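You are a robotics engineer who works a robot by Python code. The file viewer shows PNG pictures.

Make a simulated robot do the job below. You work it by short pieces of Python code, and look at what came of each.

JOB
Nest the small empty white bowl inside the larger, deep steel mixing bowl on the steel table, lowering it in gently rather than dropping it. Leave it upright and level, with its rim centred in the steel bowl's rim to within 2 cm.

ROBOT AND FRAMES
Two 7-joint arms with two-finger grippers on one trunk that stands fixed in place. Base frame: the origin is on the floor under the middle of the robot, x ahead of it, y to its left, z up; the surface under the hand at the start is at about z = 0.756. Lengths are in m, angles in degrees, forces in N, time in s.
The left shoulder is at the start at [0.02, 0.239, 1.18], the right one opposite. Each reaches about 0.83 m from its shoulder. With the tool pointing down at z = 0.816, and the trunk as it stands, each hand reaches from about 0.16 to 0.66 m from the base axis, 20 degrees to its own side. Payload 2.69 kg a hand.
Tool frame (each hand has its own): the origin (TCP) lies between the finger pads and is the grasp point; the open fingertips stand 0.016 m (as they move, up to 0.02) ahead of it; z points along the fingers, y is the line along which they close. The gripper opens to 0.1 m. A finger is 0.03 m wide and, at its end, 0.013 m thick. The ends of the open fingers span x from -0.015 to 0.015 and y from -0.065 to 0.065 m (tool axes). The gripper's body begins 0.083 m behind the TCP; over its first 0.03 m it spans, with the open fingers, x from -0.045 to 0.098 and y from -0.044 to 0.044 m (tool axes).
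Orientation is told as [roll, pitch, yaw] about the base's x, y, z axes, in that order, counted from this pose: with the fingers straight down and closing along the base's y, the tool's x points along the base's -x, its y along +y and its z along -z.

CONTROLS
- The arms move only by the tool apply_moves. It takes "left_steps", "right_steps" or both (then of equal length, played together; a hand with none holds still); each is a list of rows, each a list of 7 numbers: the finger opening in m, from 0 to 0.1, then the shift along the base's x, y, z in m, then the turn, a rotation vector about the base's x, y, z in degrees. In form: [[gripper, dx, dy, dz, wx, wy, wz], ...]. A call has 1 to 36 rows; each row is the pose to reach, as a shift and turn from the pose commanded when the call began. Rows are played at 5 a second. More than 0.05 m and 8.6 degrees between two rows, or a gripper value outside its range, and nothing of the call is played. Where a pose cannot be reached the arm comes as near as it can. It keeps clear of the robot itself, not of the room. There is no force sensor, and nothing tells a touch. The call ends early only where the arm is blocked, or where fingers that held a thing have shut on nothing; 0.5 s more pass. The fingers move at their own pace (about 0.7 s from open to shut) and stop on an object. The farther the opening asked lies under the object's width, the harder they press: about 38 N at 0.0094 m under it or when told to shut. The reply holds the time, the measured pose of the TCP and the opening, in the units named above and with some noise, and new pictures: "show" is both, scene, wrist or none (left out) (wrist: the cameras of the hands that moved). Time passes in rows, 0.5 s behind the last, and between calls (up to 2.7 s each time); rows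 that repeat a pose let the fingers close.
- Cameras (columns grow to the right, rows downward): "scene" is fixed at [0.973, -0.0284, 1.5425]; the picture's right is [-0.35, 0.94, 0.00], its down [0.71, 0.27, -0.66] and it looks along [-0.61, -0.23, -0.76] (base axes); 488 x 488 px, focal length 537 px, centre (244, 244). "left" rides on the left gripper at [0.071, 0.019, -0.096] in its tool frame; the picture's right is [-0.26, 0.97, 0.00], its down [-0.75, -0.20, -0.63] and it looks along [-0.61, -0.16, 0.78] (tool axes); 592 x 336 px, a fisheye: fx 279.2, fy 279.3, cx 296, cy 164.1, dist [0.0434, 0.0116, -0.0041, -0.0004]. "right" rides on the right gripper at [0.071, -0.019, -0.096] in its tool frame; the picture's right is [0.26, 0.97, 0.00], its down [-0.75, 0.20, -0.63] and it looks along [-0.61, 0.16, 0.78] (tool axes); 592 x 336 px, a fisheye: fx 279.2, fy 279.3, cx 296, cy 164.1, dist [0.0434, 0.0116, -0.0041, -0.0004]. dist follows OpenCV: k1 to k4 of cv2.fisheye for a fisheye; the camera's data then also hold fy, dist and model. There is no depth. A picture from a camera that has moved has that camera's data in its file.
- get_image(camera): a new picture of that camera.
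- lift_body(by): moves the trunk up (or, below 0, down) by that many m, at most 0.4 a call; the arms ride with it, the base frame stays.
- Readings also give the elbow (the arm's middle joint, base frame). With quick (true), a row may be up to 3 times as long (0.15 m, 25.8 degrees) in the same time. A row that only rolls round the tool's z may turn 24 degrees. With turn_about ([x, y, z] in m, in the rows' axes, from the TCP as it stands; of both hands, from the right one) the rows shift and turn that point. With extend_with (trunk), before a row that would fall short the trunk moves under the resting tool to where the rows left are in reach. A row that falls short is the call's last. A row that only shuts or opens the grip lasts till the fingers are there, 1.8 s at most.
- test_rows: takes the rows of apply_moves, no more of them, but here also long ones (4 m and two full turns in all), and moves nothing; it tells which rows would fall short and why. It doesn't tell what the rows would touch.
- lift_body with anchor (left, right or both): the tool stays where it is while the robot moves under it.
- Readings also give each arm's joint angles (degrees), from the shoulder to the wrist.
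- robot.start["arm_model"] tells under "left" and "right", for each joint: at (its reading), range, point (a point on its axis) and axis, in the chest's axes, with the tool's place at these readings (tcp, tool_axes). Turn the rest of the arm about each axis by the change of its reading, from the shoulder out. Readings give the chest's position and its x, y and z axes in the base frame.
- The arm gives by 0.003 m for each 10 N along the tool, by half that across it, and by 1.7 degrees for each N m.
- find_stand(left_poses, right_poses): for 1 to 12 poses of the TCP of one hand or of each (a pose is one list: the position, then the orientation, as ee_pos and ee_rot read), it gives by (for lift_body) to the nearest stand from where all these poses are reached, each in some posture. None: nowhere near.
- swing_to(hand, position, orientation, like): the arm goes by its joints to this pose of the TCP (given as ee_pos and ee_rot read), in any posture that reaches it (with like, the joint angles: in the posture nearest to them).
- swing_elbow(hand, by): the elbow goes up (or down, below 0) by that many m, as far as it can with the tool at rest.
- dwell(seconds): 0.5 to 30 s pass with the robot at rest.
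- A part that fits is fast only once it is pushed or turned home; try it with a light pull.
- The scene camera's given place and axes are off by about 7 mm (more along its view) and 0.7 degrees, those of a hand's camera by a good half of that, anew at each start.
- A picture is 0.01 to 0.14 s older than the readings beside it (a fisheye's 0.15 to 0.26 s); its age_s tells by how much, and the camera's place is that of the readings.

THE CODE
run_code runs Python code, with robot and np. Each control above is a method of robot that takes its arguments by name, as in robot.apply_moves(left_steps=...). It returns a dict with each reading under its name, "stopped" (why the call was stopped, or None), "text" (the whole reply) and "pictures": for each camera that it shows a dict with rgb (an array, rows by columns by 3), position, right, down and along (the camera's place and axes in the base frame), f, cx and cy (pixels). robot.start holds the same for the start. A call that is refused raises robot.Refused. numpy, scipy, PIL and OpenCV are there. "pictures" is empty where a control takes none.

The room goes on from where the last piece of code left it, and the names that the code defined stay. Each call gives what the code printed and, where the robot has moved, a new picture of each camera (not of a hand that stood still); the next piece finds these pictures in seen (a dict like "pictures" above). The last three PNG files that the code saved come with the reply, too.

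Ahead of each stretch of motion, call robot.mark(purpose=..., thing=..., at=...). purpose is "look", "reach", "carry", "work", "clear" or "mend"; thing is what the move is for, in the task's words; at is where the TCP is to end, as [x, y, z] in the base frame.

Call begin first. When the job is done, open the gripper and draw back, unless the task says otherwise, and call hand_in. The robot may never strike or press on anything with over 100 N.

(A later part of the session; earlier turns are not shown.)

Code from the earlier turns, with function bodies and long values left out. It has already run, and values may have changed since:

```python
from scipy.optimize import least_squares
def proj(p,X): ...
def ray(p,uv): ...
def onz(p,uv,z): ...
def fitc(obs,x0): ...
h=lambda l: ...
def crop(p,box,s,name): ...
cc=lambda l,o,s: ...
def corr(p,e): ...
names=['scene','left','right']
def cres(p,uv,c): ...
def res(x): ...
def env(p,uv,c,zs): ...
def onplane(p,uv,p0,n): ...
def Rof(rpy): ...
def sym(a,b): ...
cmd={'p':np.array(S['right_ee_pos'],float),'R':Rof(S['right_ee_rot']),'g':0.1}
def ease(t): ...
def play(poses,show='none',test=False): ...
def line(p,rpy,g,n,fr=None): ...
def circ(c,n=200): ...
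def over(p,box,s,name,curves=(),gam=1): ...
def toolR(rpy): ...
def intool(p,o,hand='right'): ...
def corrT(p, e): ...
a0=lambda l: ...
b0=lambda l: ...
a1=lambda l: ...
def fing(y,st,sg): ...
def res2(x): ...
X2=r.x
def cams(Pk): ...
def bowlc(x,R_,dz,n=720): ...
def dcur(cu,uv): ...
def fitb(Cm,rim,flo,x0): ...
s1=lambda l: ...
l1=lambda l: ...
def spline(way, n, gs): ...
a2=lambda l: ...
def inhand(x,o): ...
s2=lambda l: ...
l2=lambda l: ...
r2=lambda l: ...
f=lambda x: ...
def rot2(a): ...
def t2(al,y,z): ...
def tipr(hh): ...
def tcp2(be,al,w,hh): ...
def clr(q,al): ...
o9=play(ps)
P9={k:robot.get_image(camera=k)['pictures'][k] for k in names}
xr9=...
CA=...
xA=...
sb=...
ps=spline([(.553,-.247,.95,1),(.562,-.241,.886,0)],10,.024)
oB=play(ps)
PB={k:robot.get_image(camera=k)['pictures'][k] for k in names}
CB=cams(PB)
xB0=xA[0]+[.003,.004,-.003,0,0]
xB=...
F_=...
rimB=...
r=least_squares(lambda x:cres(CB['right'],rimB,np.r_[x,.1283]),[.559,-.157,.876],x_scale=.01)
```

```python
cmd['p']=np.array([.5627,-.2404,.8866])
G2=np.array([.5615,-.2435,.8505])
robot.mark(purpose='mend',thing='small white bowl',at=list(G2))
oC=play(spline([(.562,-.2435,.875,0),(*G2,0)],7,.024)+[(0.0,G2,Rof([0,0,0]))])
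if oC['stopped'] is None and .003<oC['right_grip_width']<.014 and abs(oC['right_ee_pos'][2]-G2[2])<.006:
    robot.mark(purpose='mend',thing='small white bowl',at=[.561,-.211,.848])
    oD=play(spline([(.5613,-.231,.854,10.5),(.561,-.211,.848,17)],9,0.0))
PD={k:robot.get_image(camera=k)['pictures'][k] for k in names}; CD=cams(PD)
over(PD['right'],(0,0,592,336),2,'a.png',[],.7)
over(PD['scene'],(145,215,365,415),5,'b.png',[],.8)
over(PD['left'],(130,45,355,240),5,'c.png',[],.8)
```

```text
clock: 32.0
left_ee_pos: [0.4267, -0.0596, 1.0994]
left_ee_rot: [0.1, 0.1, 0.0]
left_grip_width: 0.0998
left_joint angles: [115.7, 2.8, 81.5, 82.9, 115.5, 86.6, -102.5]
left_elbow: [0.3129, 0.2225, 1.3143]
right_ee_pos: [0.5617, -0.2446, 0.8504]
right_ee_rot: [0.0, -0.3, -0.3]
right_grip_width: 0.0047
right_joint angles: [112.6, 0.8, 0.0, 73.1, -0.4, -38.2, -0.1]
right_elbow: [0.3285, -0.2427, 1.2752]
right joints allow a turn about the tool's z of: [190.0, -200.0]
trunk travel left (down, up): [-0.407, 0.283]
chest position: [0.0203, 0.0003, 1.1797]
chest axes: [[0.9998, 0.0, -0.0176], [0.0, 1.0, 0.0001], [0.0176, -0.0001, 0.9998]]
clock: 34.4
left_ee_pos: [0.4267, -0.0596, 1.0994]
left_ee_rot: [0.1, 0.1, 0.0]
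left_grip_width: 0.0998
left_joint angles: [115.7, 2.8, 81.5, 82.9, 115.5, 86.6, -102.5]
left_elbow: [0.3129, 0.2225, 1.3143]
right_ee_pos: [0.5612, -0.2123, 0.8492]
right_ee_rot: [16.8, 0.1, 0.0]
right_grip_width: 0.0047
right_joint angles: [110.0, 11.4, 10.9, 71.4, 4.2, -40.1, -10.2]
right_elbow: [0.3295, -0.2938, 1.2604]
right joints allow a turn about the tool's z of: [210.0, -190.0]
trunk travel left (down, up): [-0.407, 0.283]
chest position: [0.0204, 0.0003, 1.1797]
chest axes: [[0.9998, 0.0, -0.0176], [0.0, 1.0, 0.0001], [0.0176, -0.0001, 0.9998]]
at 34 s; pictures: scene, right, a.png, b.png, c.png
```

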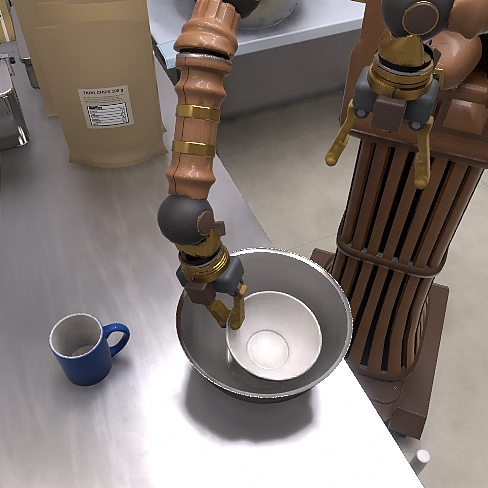

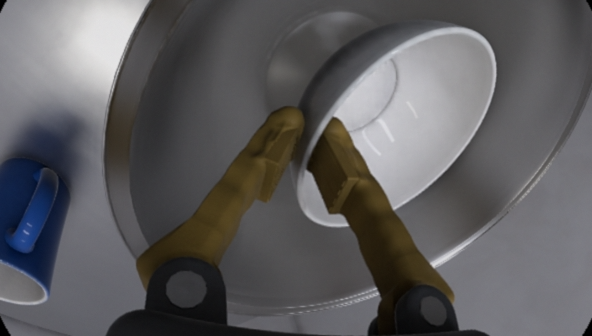

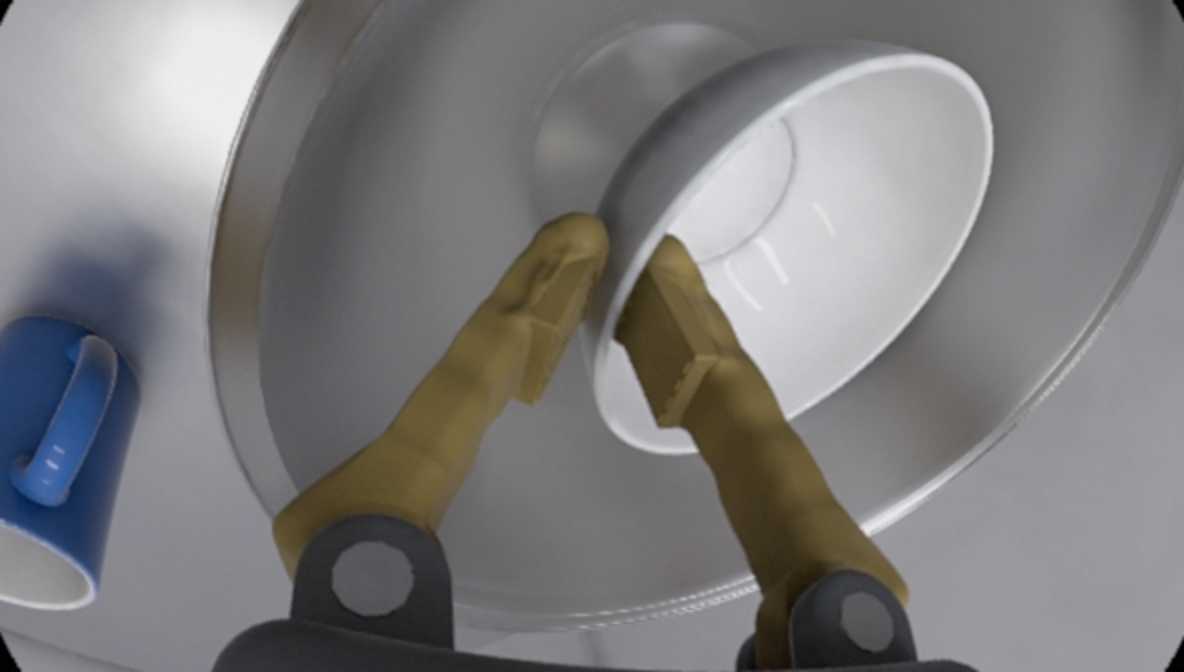

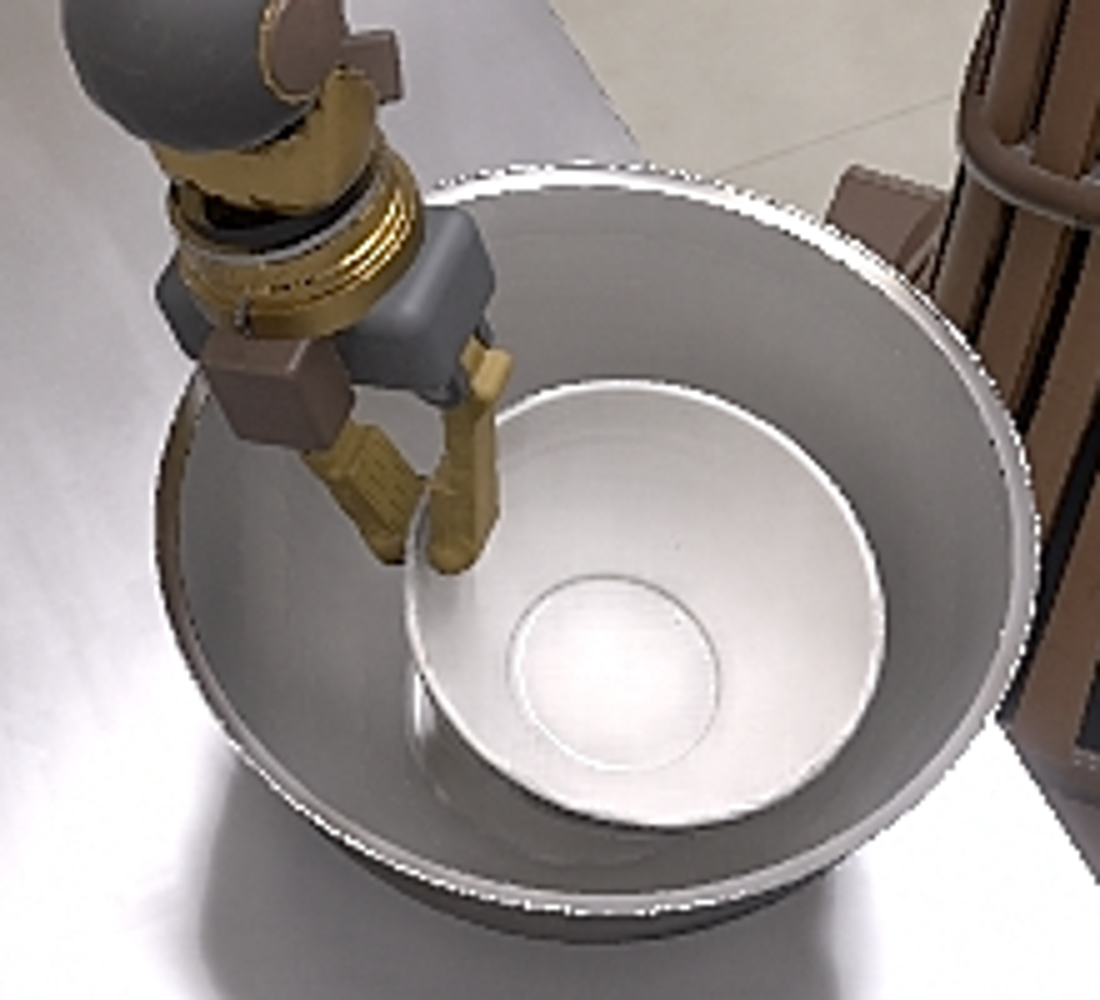

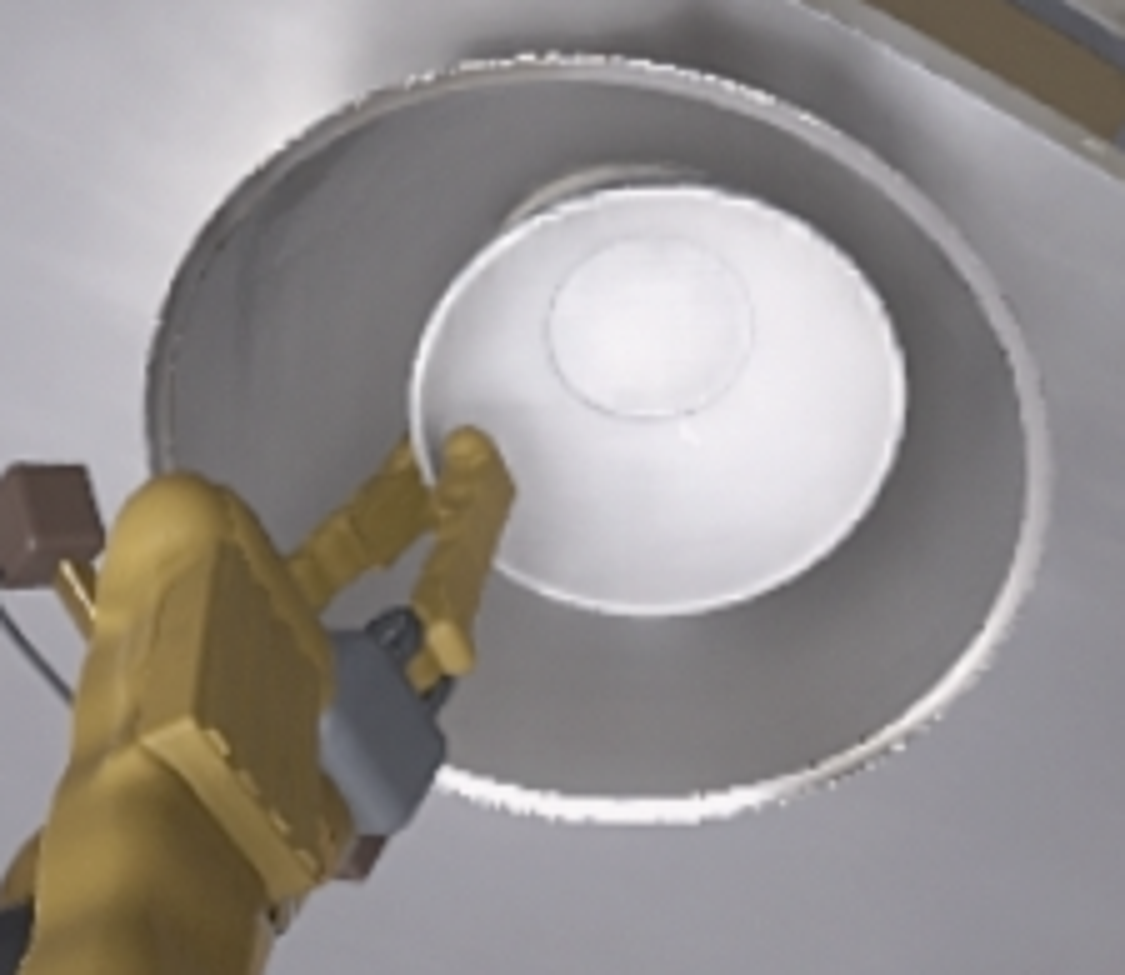

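```python
xD=fitb(CD,{'scene':s2([(620,378),(760,412),(845,495),(886,625),(830,762),(670,830),(540,797),(450,715),(405,575)]),
 'left':l2([(408,405),(455,283),(550,207),(680,182),(820,232),(907,392),(850,530),(750,598),(650,618),(530,588)])},
 {'scene':s2([(505,660),(607,575),(721,680),(685,608),(630,775)]),'left':l2([(547,328),(650,420),(752,325),(650,233)])},[.555,-.14,.836,-6,0])
xrD=fitb(CD,{'right':r2([(994,140),(970,80),(910,54),(840,69),(760,115),(680,195),(620,295),(594,385),(615,432),(680,455),(830,395),(920,310),(975,220)])},{'right':r2([(783,120),(795,155),(775,212),(740,245),(705,262)])},xD[0])
print(xD,'\n',xrD,inhand(xrD[0],oD))
rimD=r2([(300,0),(248,100),(218,200),(208,310),(222,425),(262,520),(520,632),(650,617),(740,594),(900,515),(1000,440),(1085,345),(1150,245),(1180,170)])
r=least_squares(lambda x:cres(CD['right'],rimD,np.r_[x,.1283]),[.559,-.157,.876],x_scale=.01); print('steel',r.x,np.round(r.fun,1)); STD=r.x
for x in (xD[0],xrD[0]):
    F_=bowlc(x,.033,-.068); print('foot low point',F_[np.argmin(F_[:,2])],'foot centre',F_.mean(0))
c,a=inhand(xrD[0],oD); d=np.array([0,0,.011])-c; hh=d@a; print('pinch h',hh,'r',np.linalg.norm(d-hh*a))
```

```text
(array([ 0.555 , -0.144 ,  0.8401, -9.1475,  1.7166]), np.float64(0.5633440528048239)) 
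 (array([ 0.5589, -0.1401,  0.8381, -8.2788,  1.6904]), np.float64(0.6956173784935439)) (array([0.0023, 0.0659, 0.0315]), array([-0.0277,  0.4237, -0.9054]))
steel [ 0.5598 -0.1577  0.8767] [-0.1 -0.4  0.5  1.7  0.2 -3.7  0.9  2.6  1.4  0.7 -0.5  0.  -1.1 -0.8]
foot low point [ 0.5589 -0.1227  0.7676] foot centre [ 0.553  -0.1548  0.773 ]
foot low point [ 0.5633 -0.1179  0.766 ] foot centre [ 0.5569 -0.1499  0.7708]
pinch h -0.009306457895463768 r 0.0684039222196964
at 34 s; pictures: none, as the robot has not moved
```

```python
edge=np.array([-.158+.001+.033,.758])
def tcp3(be,al): return np.array([.563,*(edge+rot2(-be)@np.array([-.1014,.0587])-t2(al,0,.011))])
cmd['p']=np.array([.5611,-.2118,.8486])
A=tcp3(8.5,17)
ps=[(0.0,cmd['p']+(A-cmd['p'])*np.array([sx,sx,sz]),Rof([17,0,0])) for sx,sz in((.3,.12),(.7,.38),(.95,.7),(1,1))]
ps+=[(w,tcp3(be,al),Rof([al,0,0])) for be,al,w in[(6.8,15.6,0),(5,13.9,0),(3.2,12,0),(1.6,10.2,0),(.5,8.8,0),(0,7.8,0),(0,7,0),(0,6.3,.012),(0,5.6,.012),(0,5,.02),(0,4.5,.032),(0,4.2,.032)]]
robot.mark(purpose='mend',thing='small white bowl',at=[float(v) for v in ps[-1][1]])
oE=play(ps)
PE={k:robot.get_image(camera=k)['pictures'][k] for k in names}; CE=cams(PE)
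over(PE['right'],(0,0,592,336),2,'a.png',[],.7)
over(PE['scene'],(145,215,365,415),5,'b.png',[],.8)
over(PE['left'],(130,45,355,240),5,'c.png',[],.8)
```

```text
clock: 38.5
left_ee_pos: [0.4265, -0.0595, 1.0995]
left_ee_rot: [0.1, 0.1, 0.0]
left_grip_width: 0.0998
left_joint angles: [115.7, 2.8, 81.5, 82.9, 115.5, 86.6, -102.5]
left_elbow: [0.3129, 0.2225, 1.3143]
right_ee_pos: [0.5619, -0.2273, 0.827]
right_ee_rot: [4.4, 0.1, 0.0]
right_grip_width: 0.0318
right_joint angles: [108.7, 2.5, 3.1, 70.0, 1.0, -37.9, -2.1]
right_elbow: [0.3336, -0.2536, 1.255]
right joints allow a turn about the tool's z of: [200.0, -200.0]
trunk travel left (down, up): [-0.407, 0.283]
chest position: [0.0201, 0.0004, 1.1797]
chest axes: [[0.9998, 0.0, -0.0174], [0.0, 1.0, 0.0], [0.0174, 0.0, 0.9998]]
at 39 s; pictures: scene, right, a.png, b.png, c.png
```

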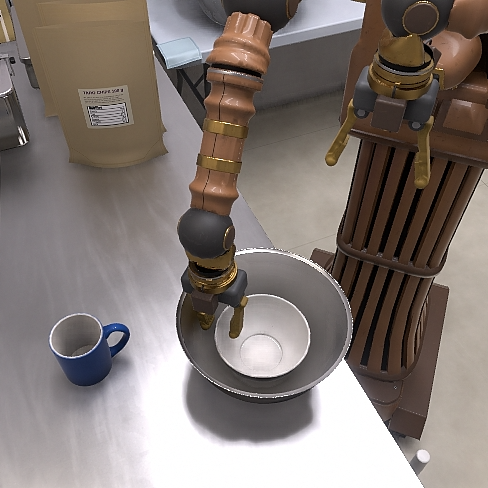

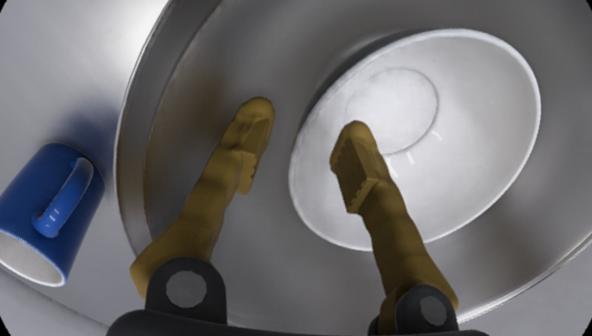

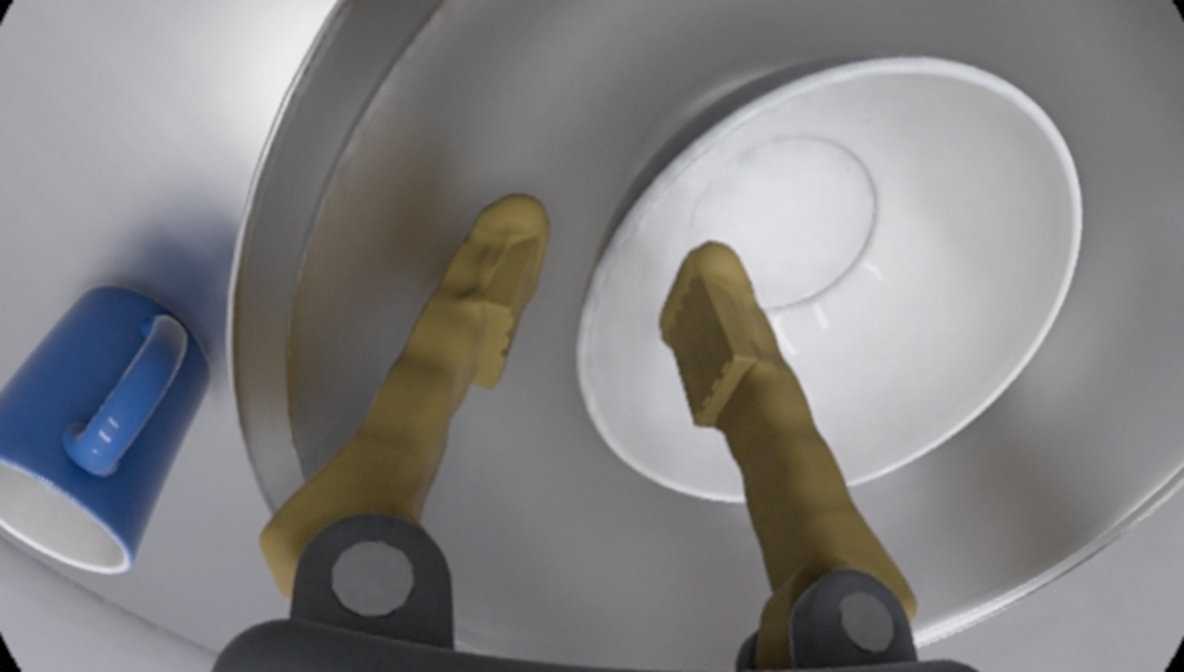

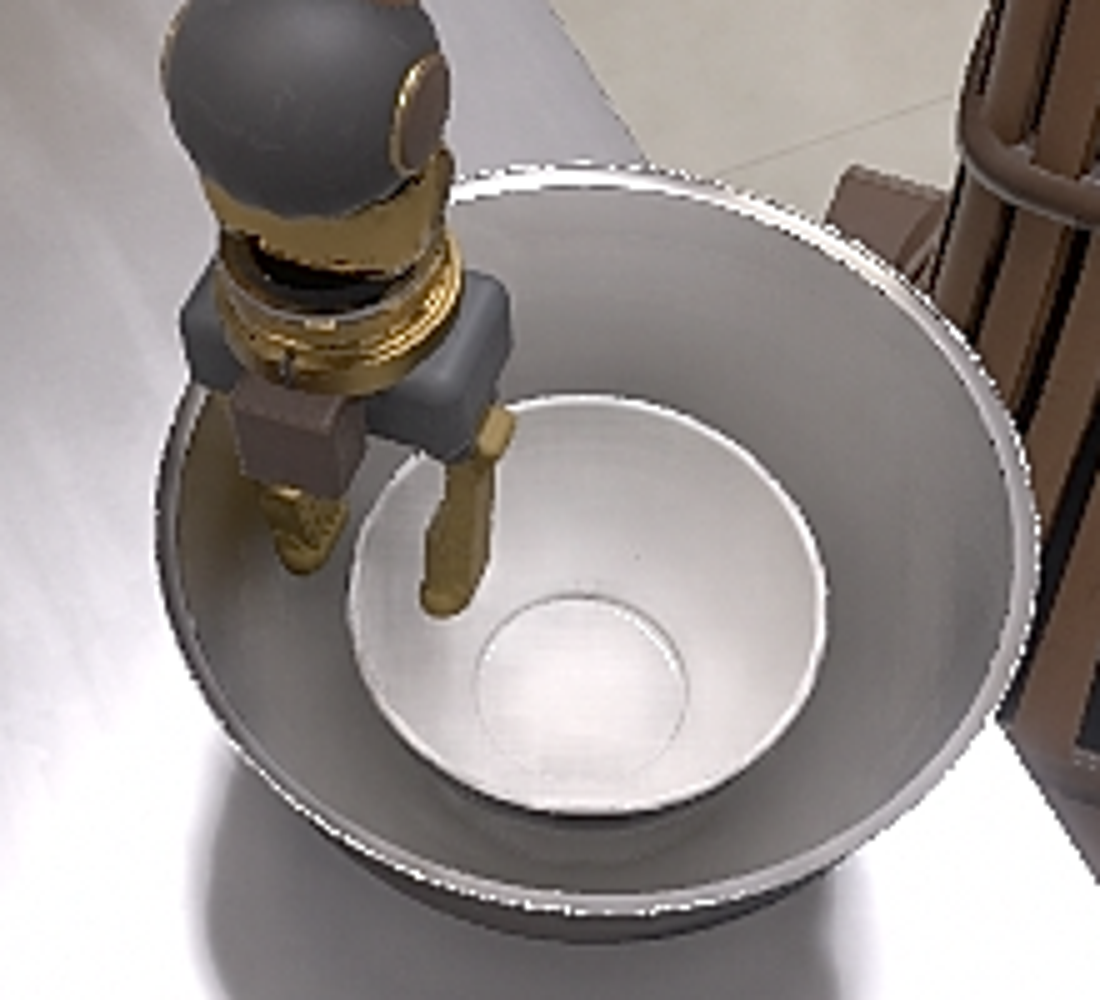

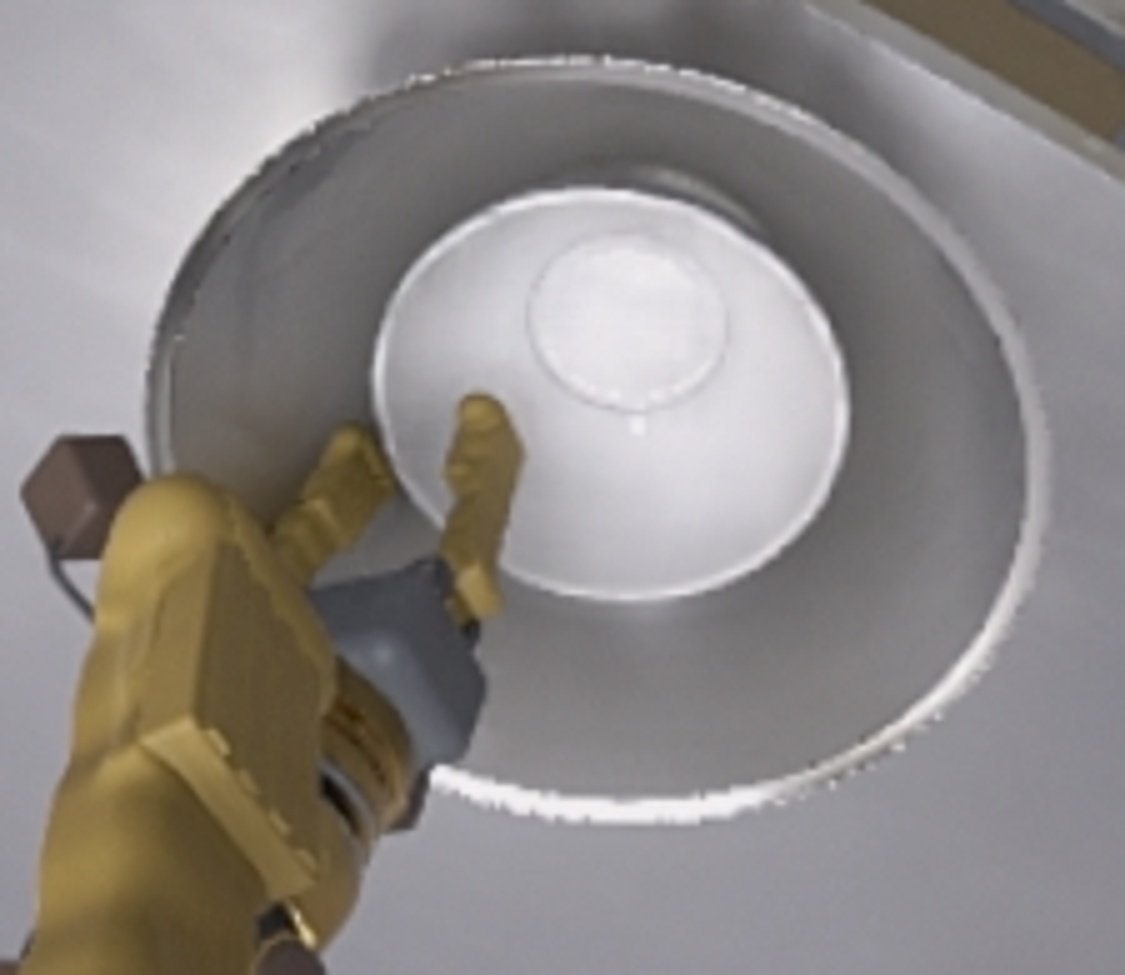

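```python
end=(.535,-.265,1.02,2)
ps=spline([(cmd['p'][0],cmd['p'][1],.86,4.2),(cmd['p'][0],cmd['p'][1]-.001,.92,4),end],12,.032)
ps=[(.1 if i>=9 else .032,p,R) for i,(_,p,R) in enumerate(ps)]
robot.mark(purpose='clear',thing='small white bowl',at=list(end[:3]))
oF=play(ps)
PF={k:robot.get_image(camera=k)['pictures'][k] for k in names}; CF=cams(PF)
over(PF['right'],(0,0,592,336),2,'a.png',[],.8)
over(PF['scene'],(145,215,365,415),5,'b.png',[],.8)
over(PF['left'],(130,45,355,240),5,'c.png',[],.8)
```

```text
clock: 41.3
left_ee_pos: [0.4265, -0.0595, 1.0994]
left_ee_rot: [0.1, 0.1, 0.0]
left_grip_width: 0.0998
left_joint angles: [115.7, 2.7, 81.5, 82.9, 115.5, 86.6, -102.5]
left_elbow: [0.3129, 0.2225, 1.3143]
right_ee_pos: [0.5356, -0.2646, 1.0199]
right_ee_rot: [2.2, -0.2, 0.0]
right_grip_width: 0.1
right_joint angles: [137.0, 4.9, -0.4, 85.1, -1.2, -50.7, -2.8]
right_elbow: [0.2626, -0.2643, 1.3965]
right joints allow a turn about the tool's z of: [140.0, -200.0]
trunk travel left (down, up): [-0.407, 0.283]
chest position: [0.0201, 0.0004, 1.1797]
chest axes: [[0.9998, 0.0, -0.0173], [0.0, 1.0, 0.0], [0.0173, 0.0, 0.9998]]
at 41 s; pictures: scene, right, a.png, b.png, c.png
```

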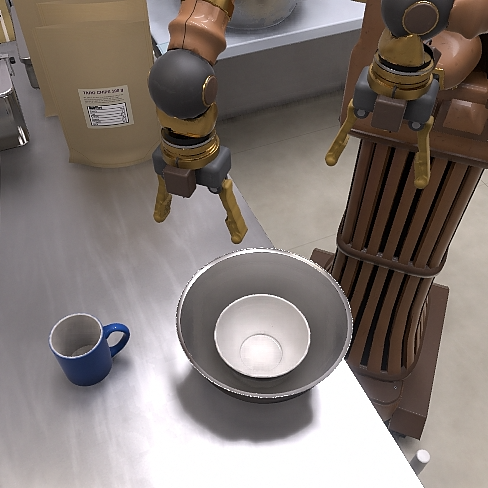

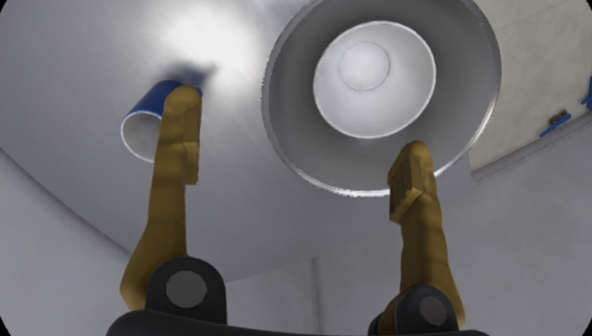

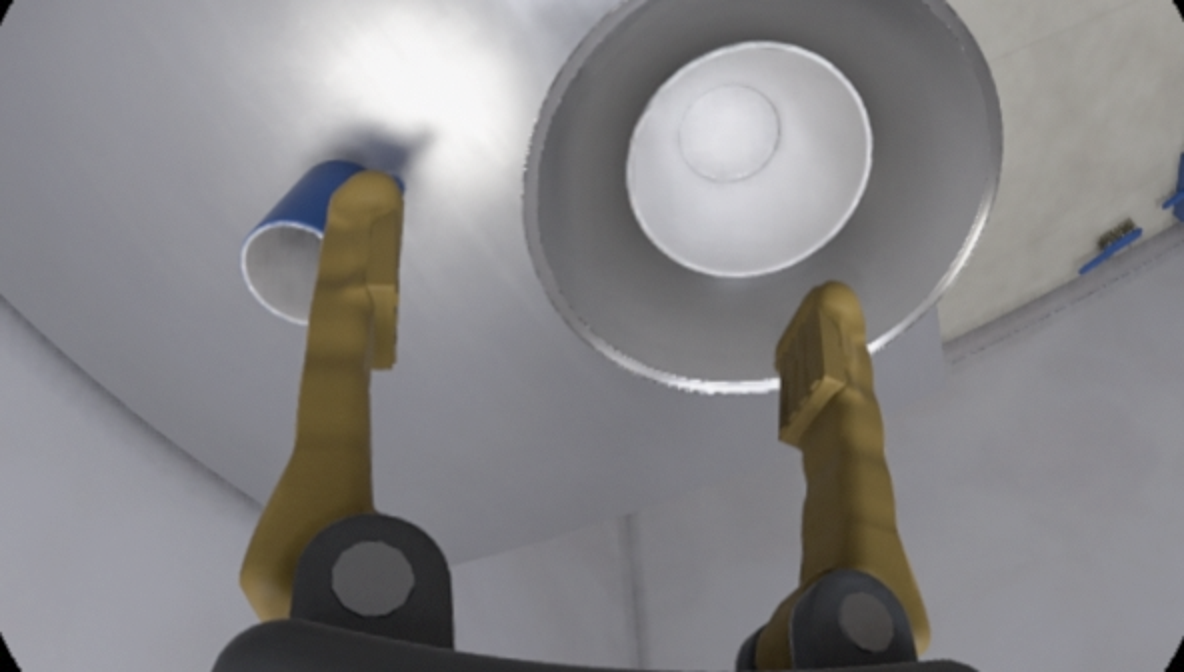

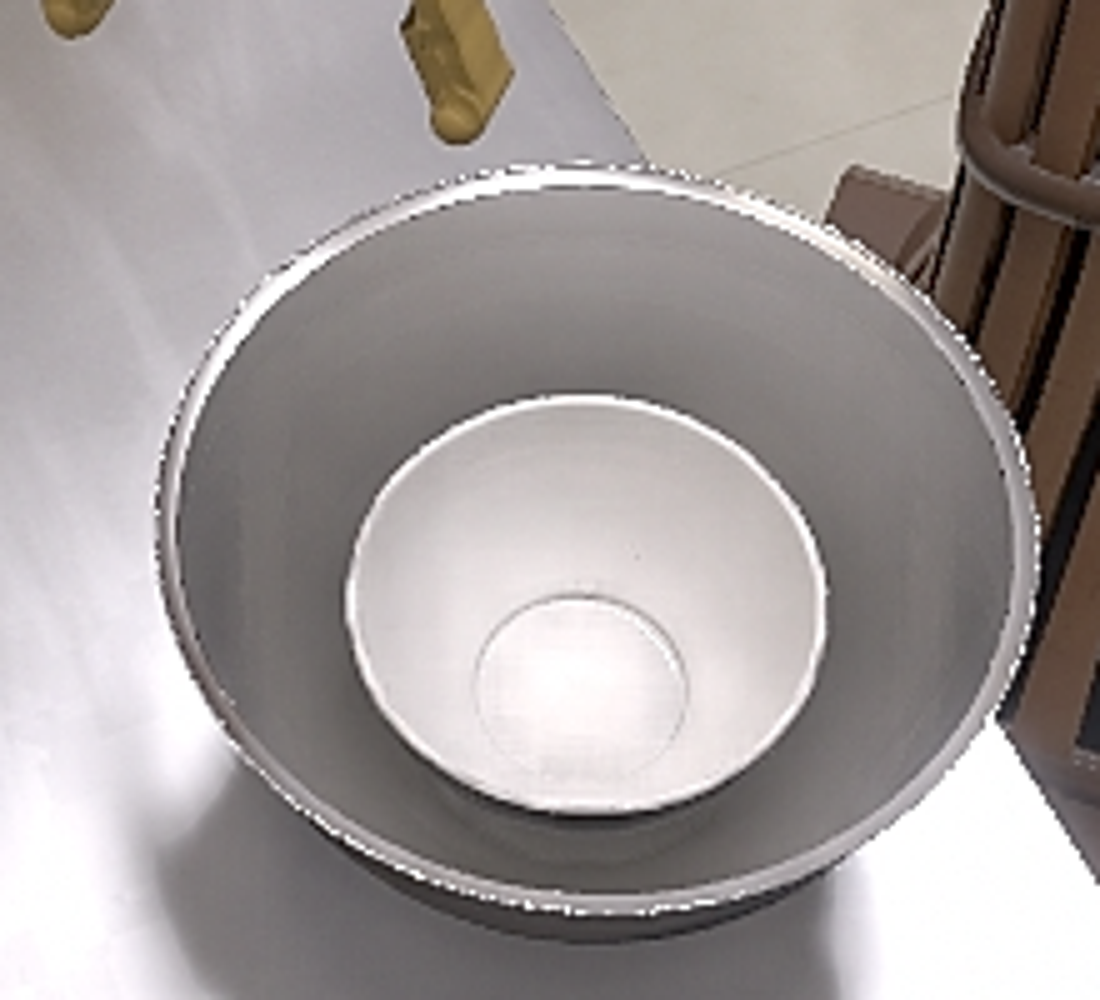

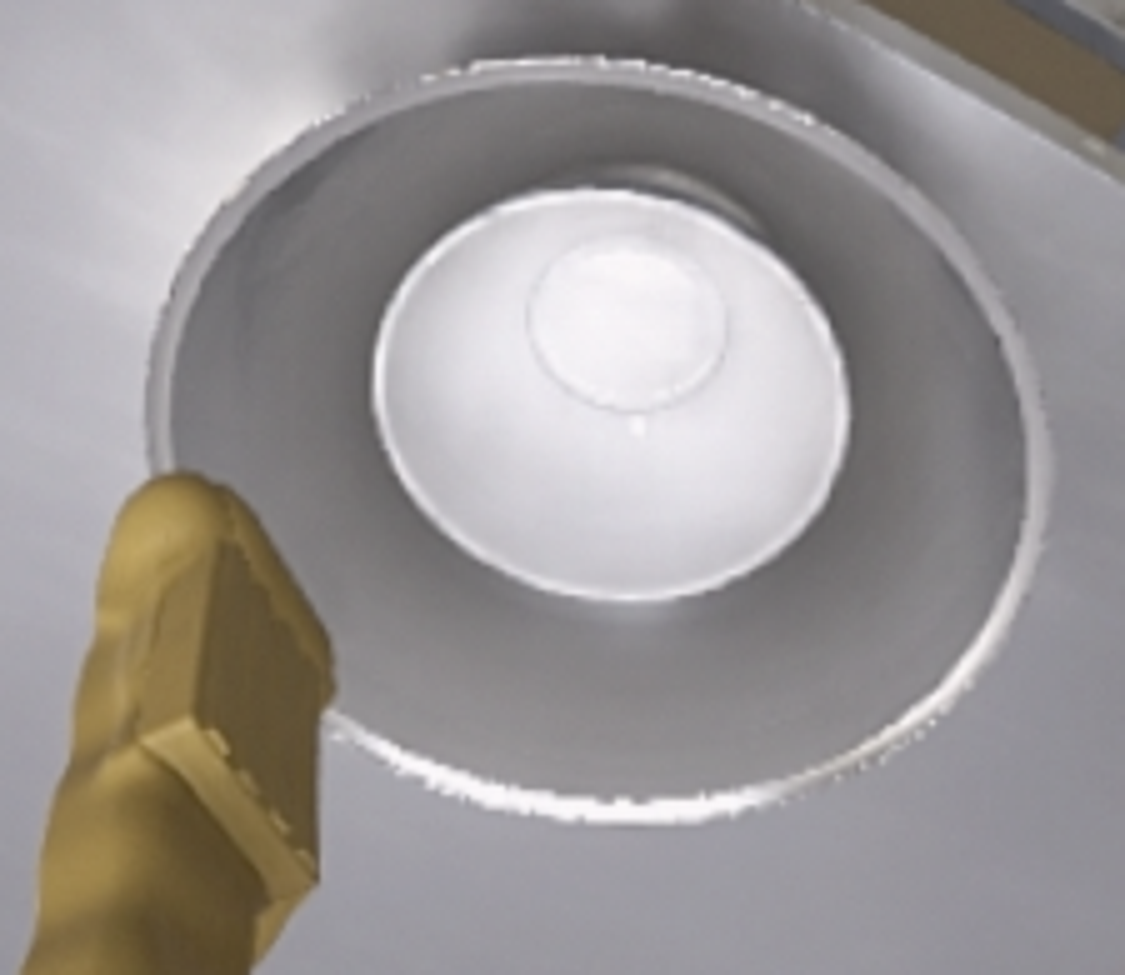

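```python
xF=fitb(CF,{'scene':s2([(585,392),(720,428),(798,510),(828,605),(785,733),(690,802),(590,818),(470,785),(385,703),(346,600),(385,495),(470,420)]),
 'left':l2([(372,380),(415,265),(510,199),(595,185),(750,232),(825,312),(851,410),(800,538),(710,593),(630,603),(520,583),(420,505)]),
 'right':r2([(626,170),(660,87),(765,40),(840,72),(873,150),(830,240),(735,278),(660,250)])},
 {'scene':s2([(475,690),(582,594),(689,690),(655,622)]),'left':l2([(527,315),(635,413),(729,322),(625,232)]),'right':r2([(679,135),(781,130),(730,84),(728,182)])},[.555,-.16,.826,0,0])
sb=fitc([(CF['scene'],s2([(155,530),(1040,560),(590,161),(600,915),(283,265),(930,297),(880,836),(290,802)])),(CF['left'],l2([(146,400),(1053,470),(570,56),(640,826),(283,150),(890,165),(1012,640),(480,800)])),(CF['right'],r2([(523,190),(1003,140),(730,393),(575,55),(565,322),(945,292),(970,35)]))],X2[6:10])[0]
print(xF,sb,'offset mm',np.linalg.norm(xF[0][:2]-sb[:2])*1000,'steel moved mm',np.linalg.norm(sb[:2]-X2[6:8])*1000)
```

```text
(array([ 0.555 , -0.1614,  0.8295, -0.4917, -0.2357]), np.float64(0.7502333007861478)) [ 0.555  -0.1609  0.8807  0.1277] offset mm 0.4912003163896387 steel moved mm 0.37854852607961337
at 41 s; pictures: none, as the robot has not moved
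```

Request:
hand_in()

```text
Handed in.
```

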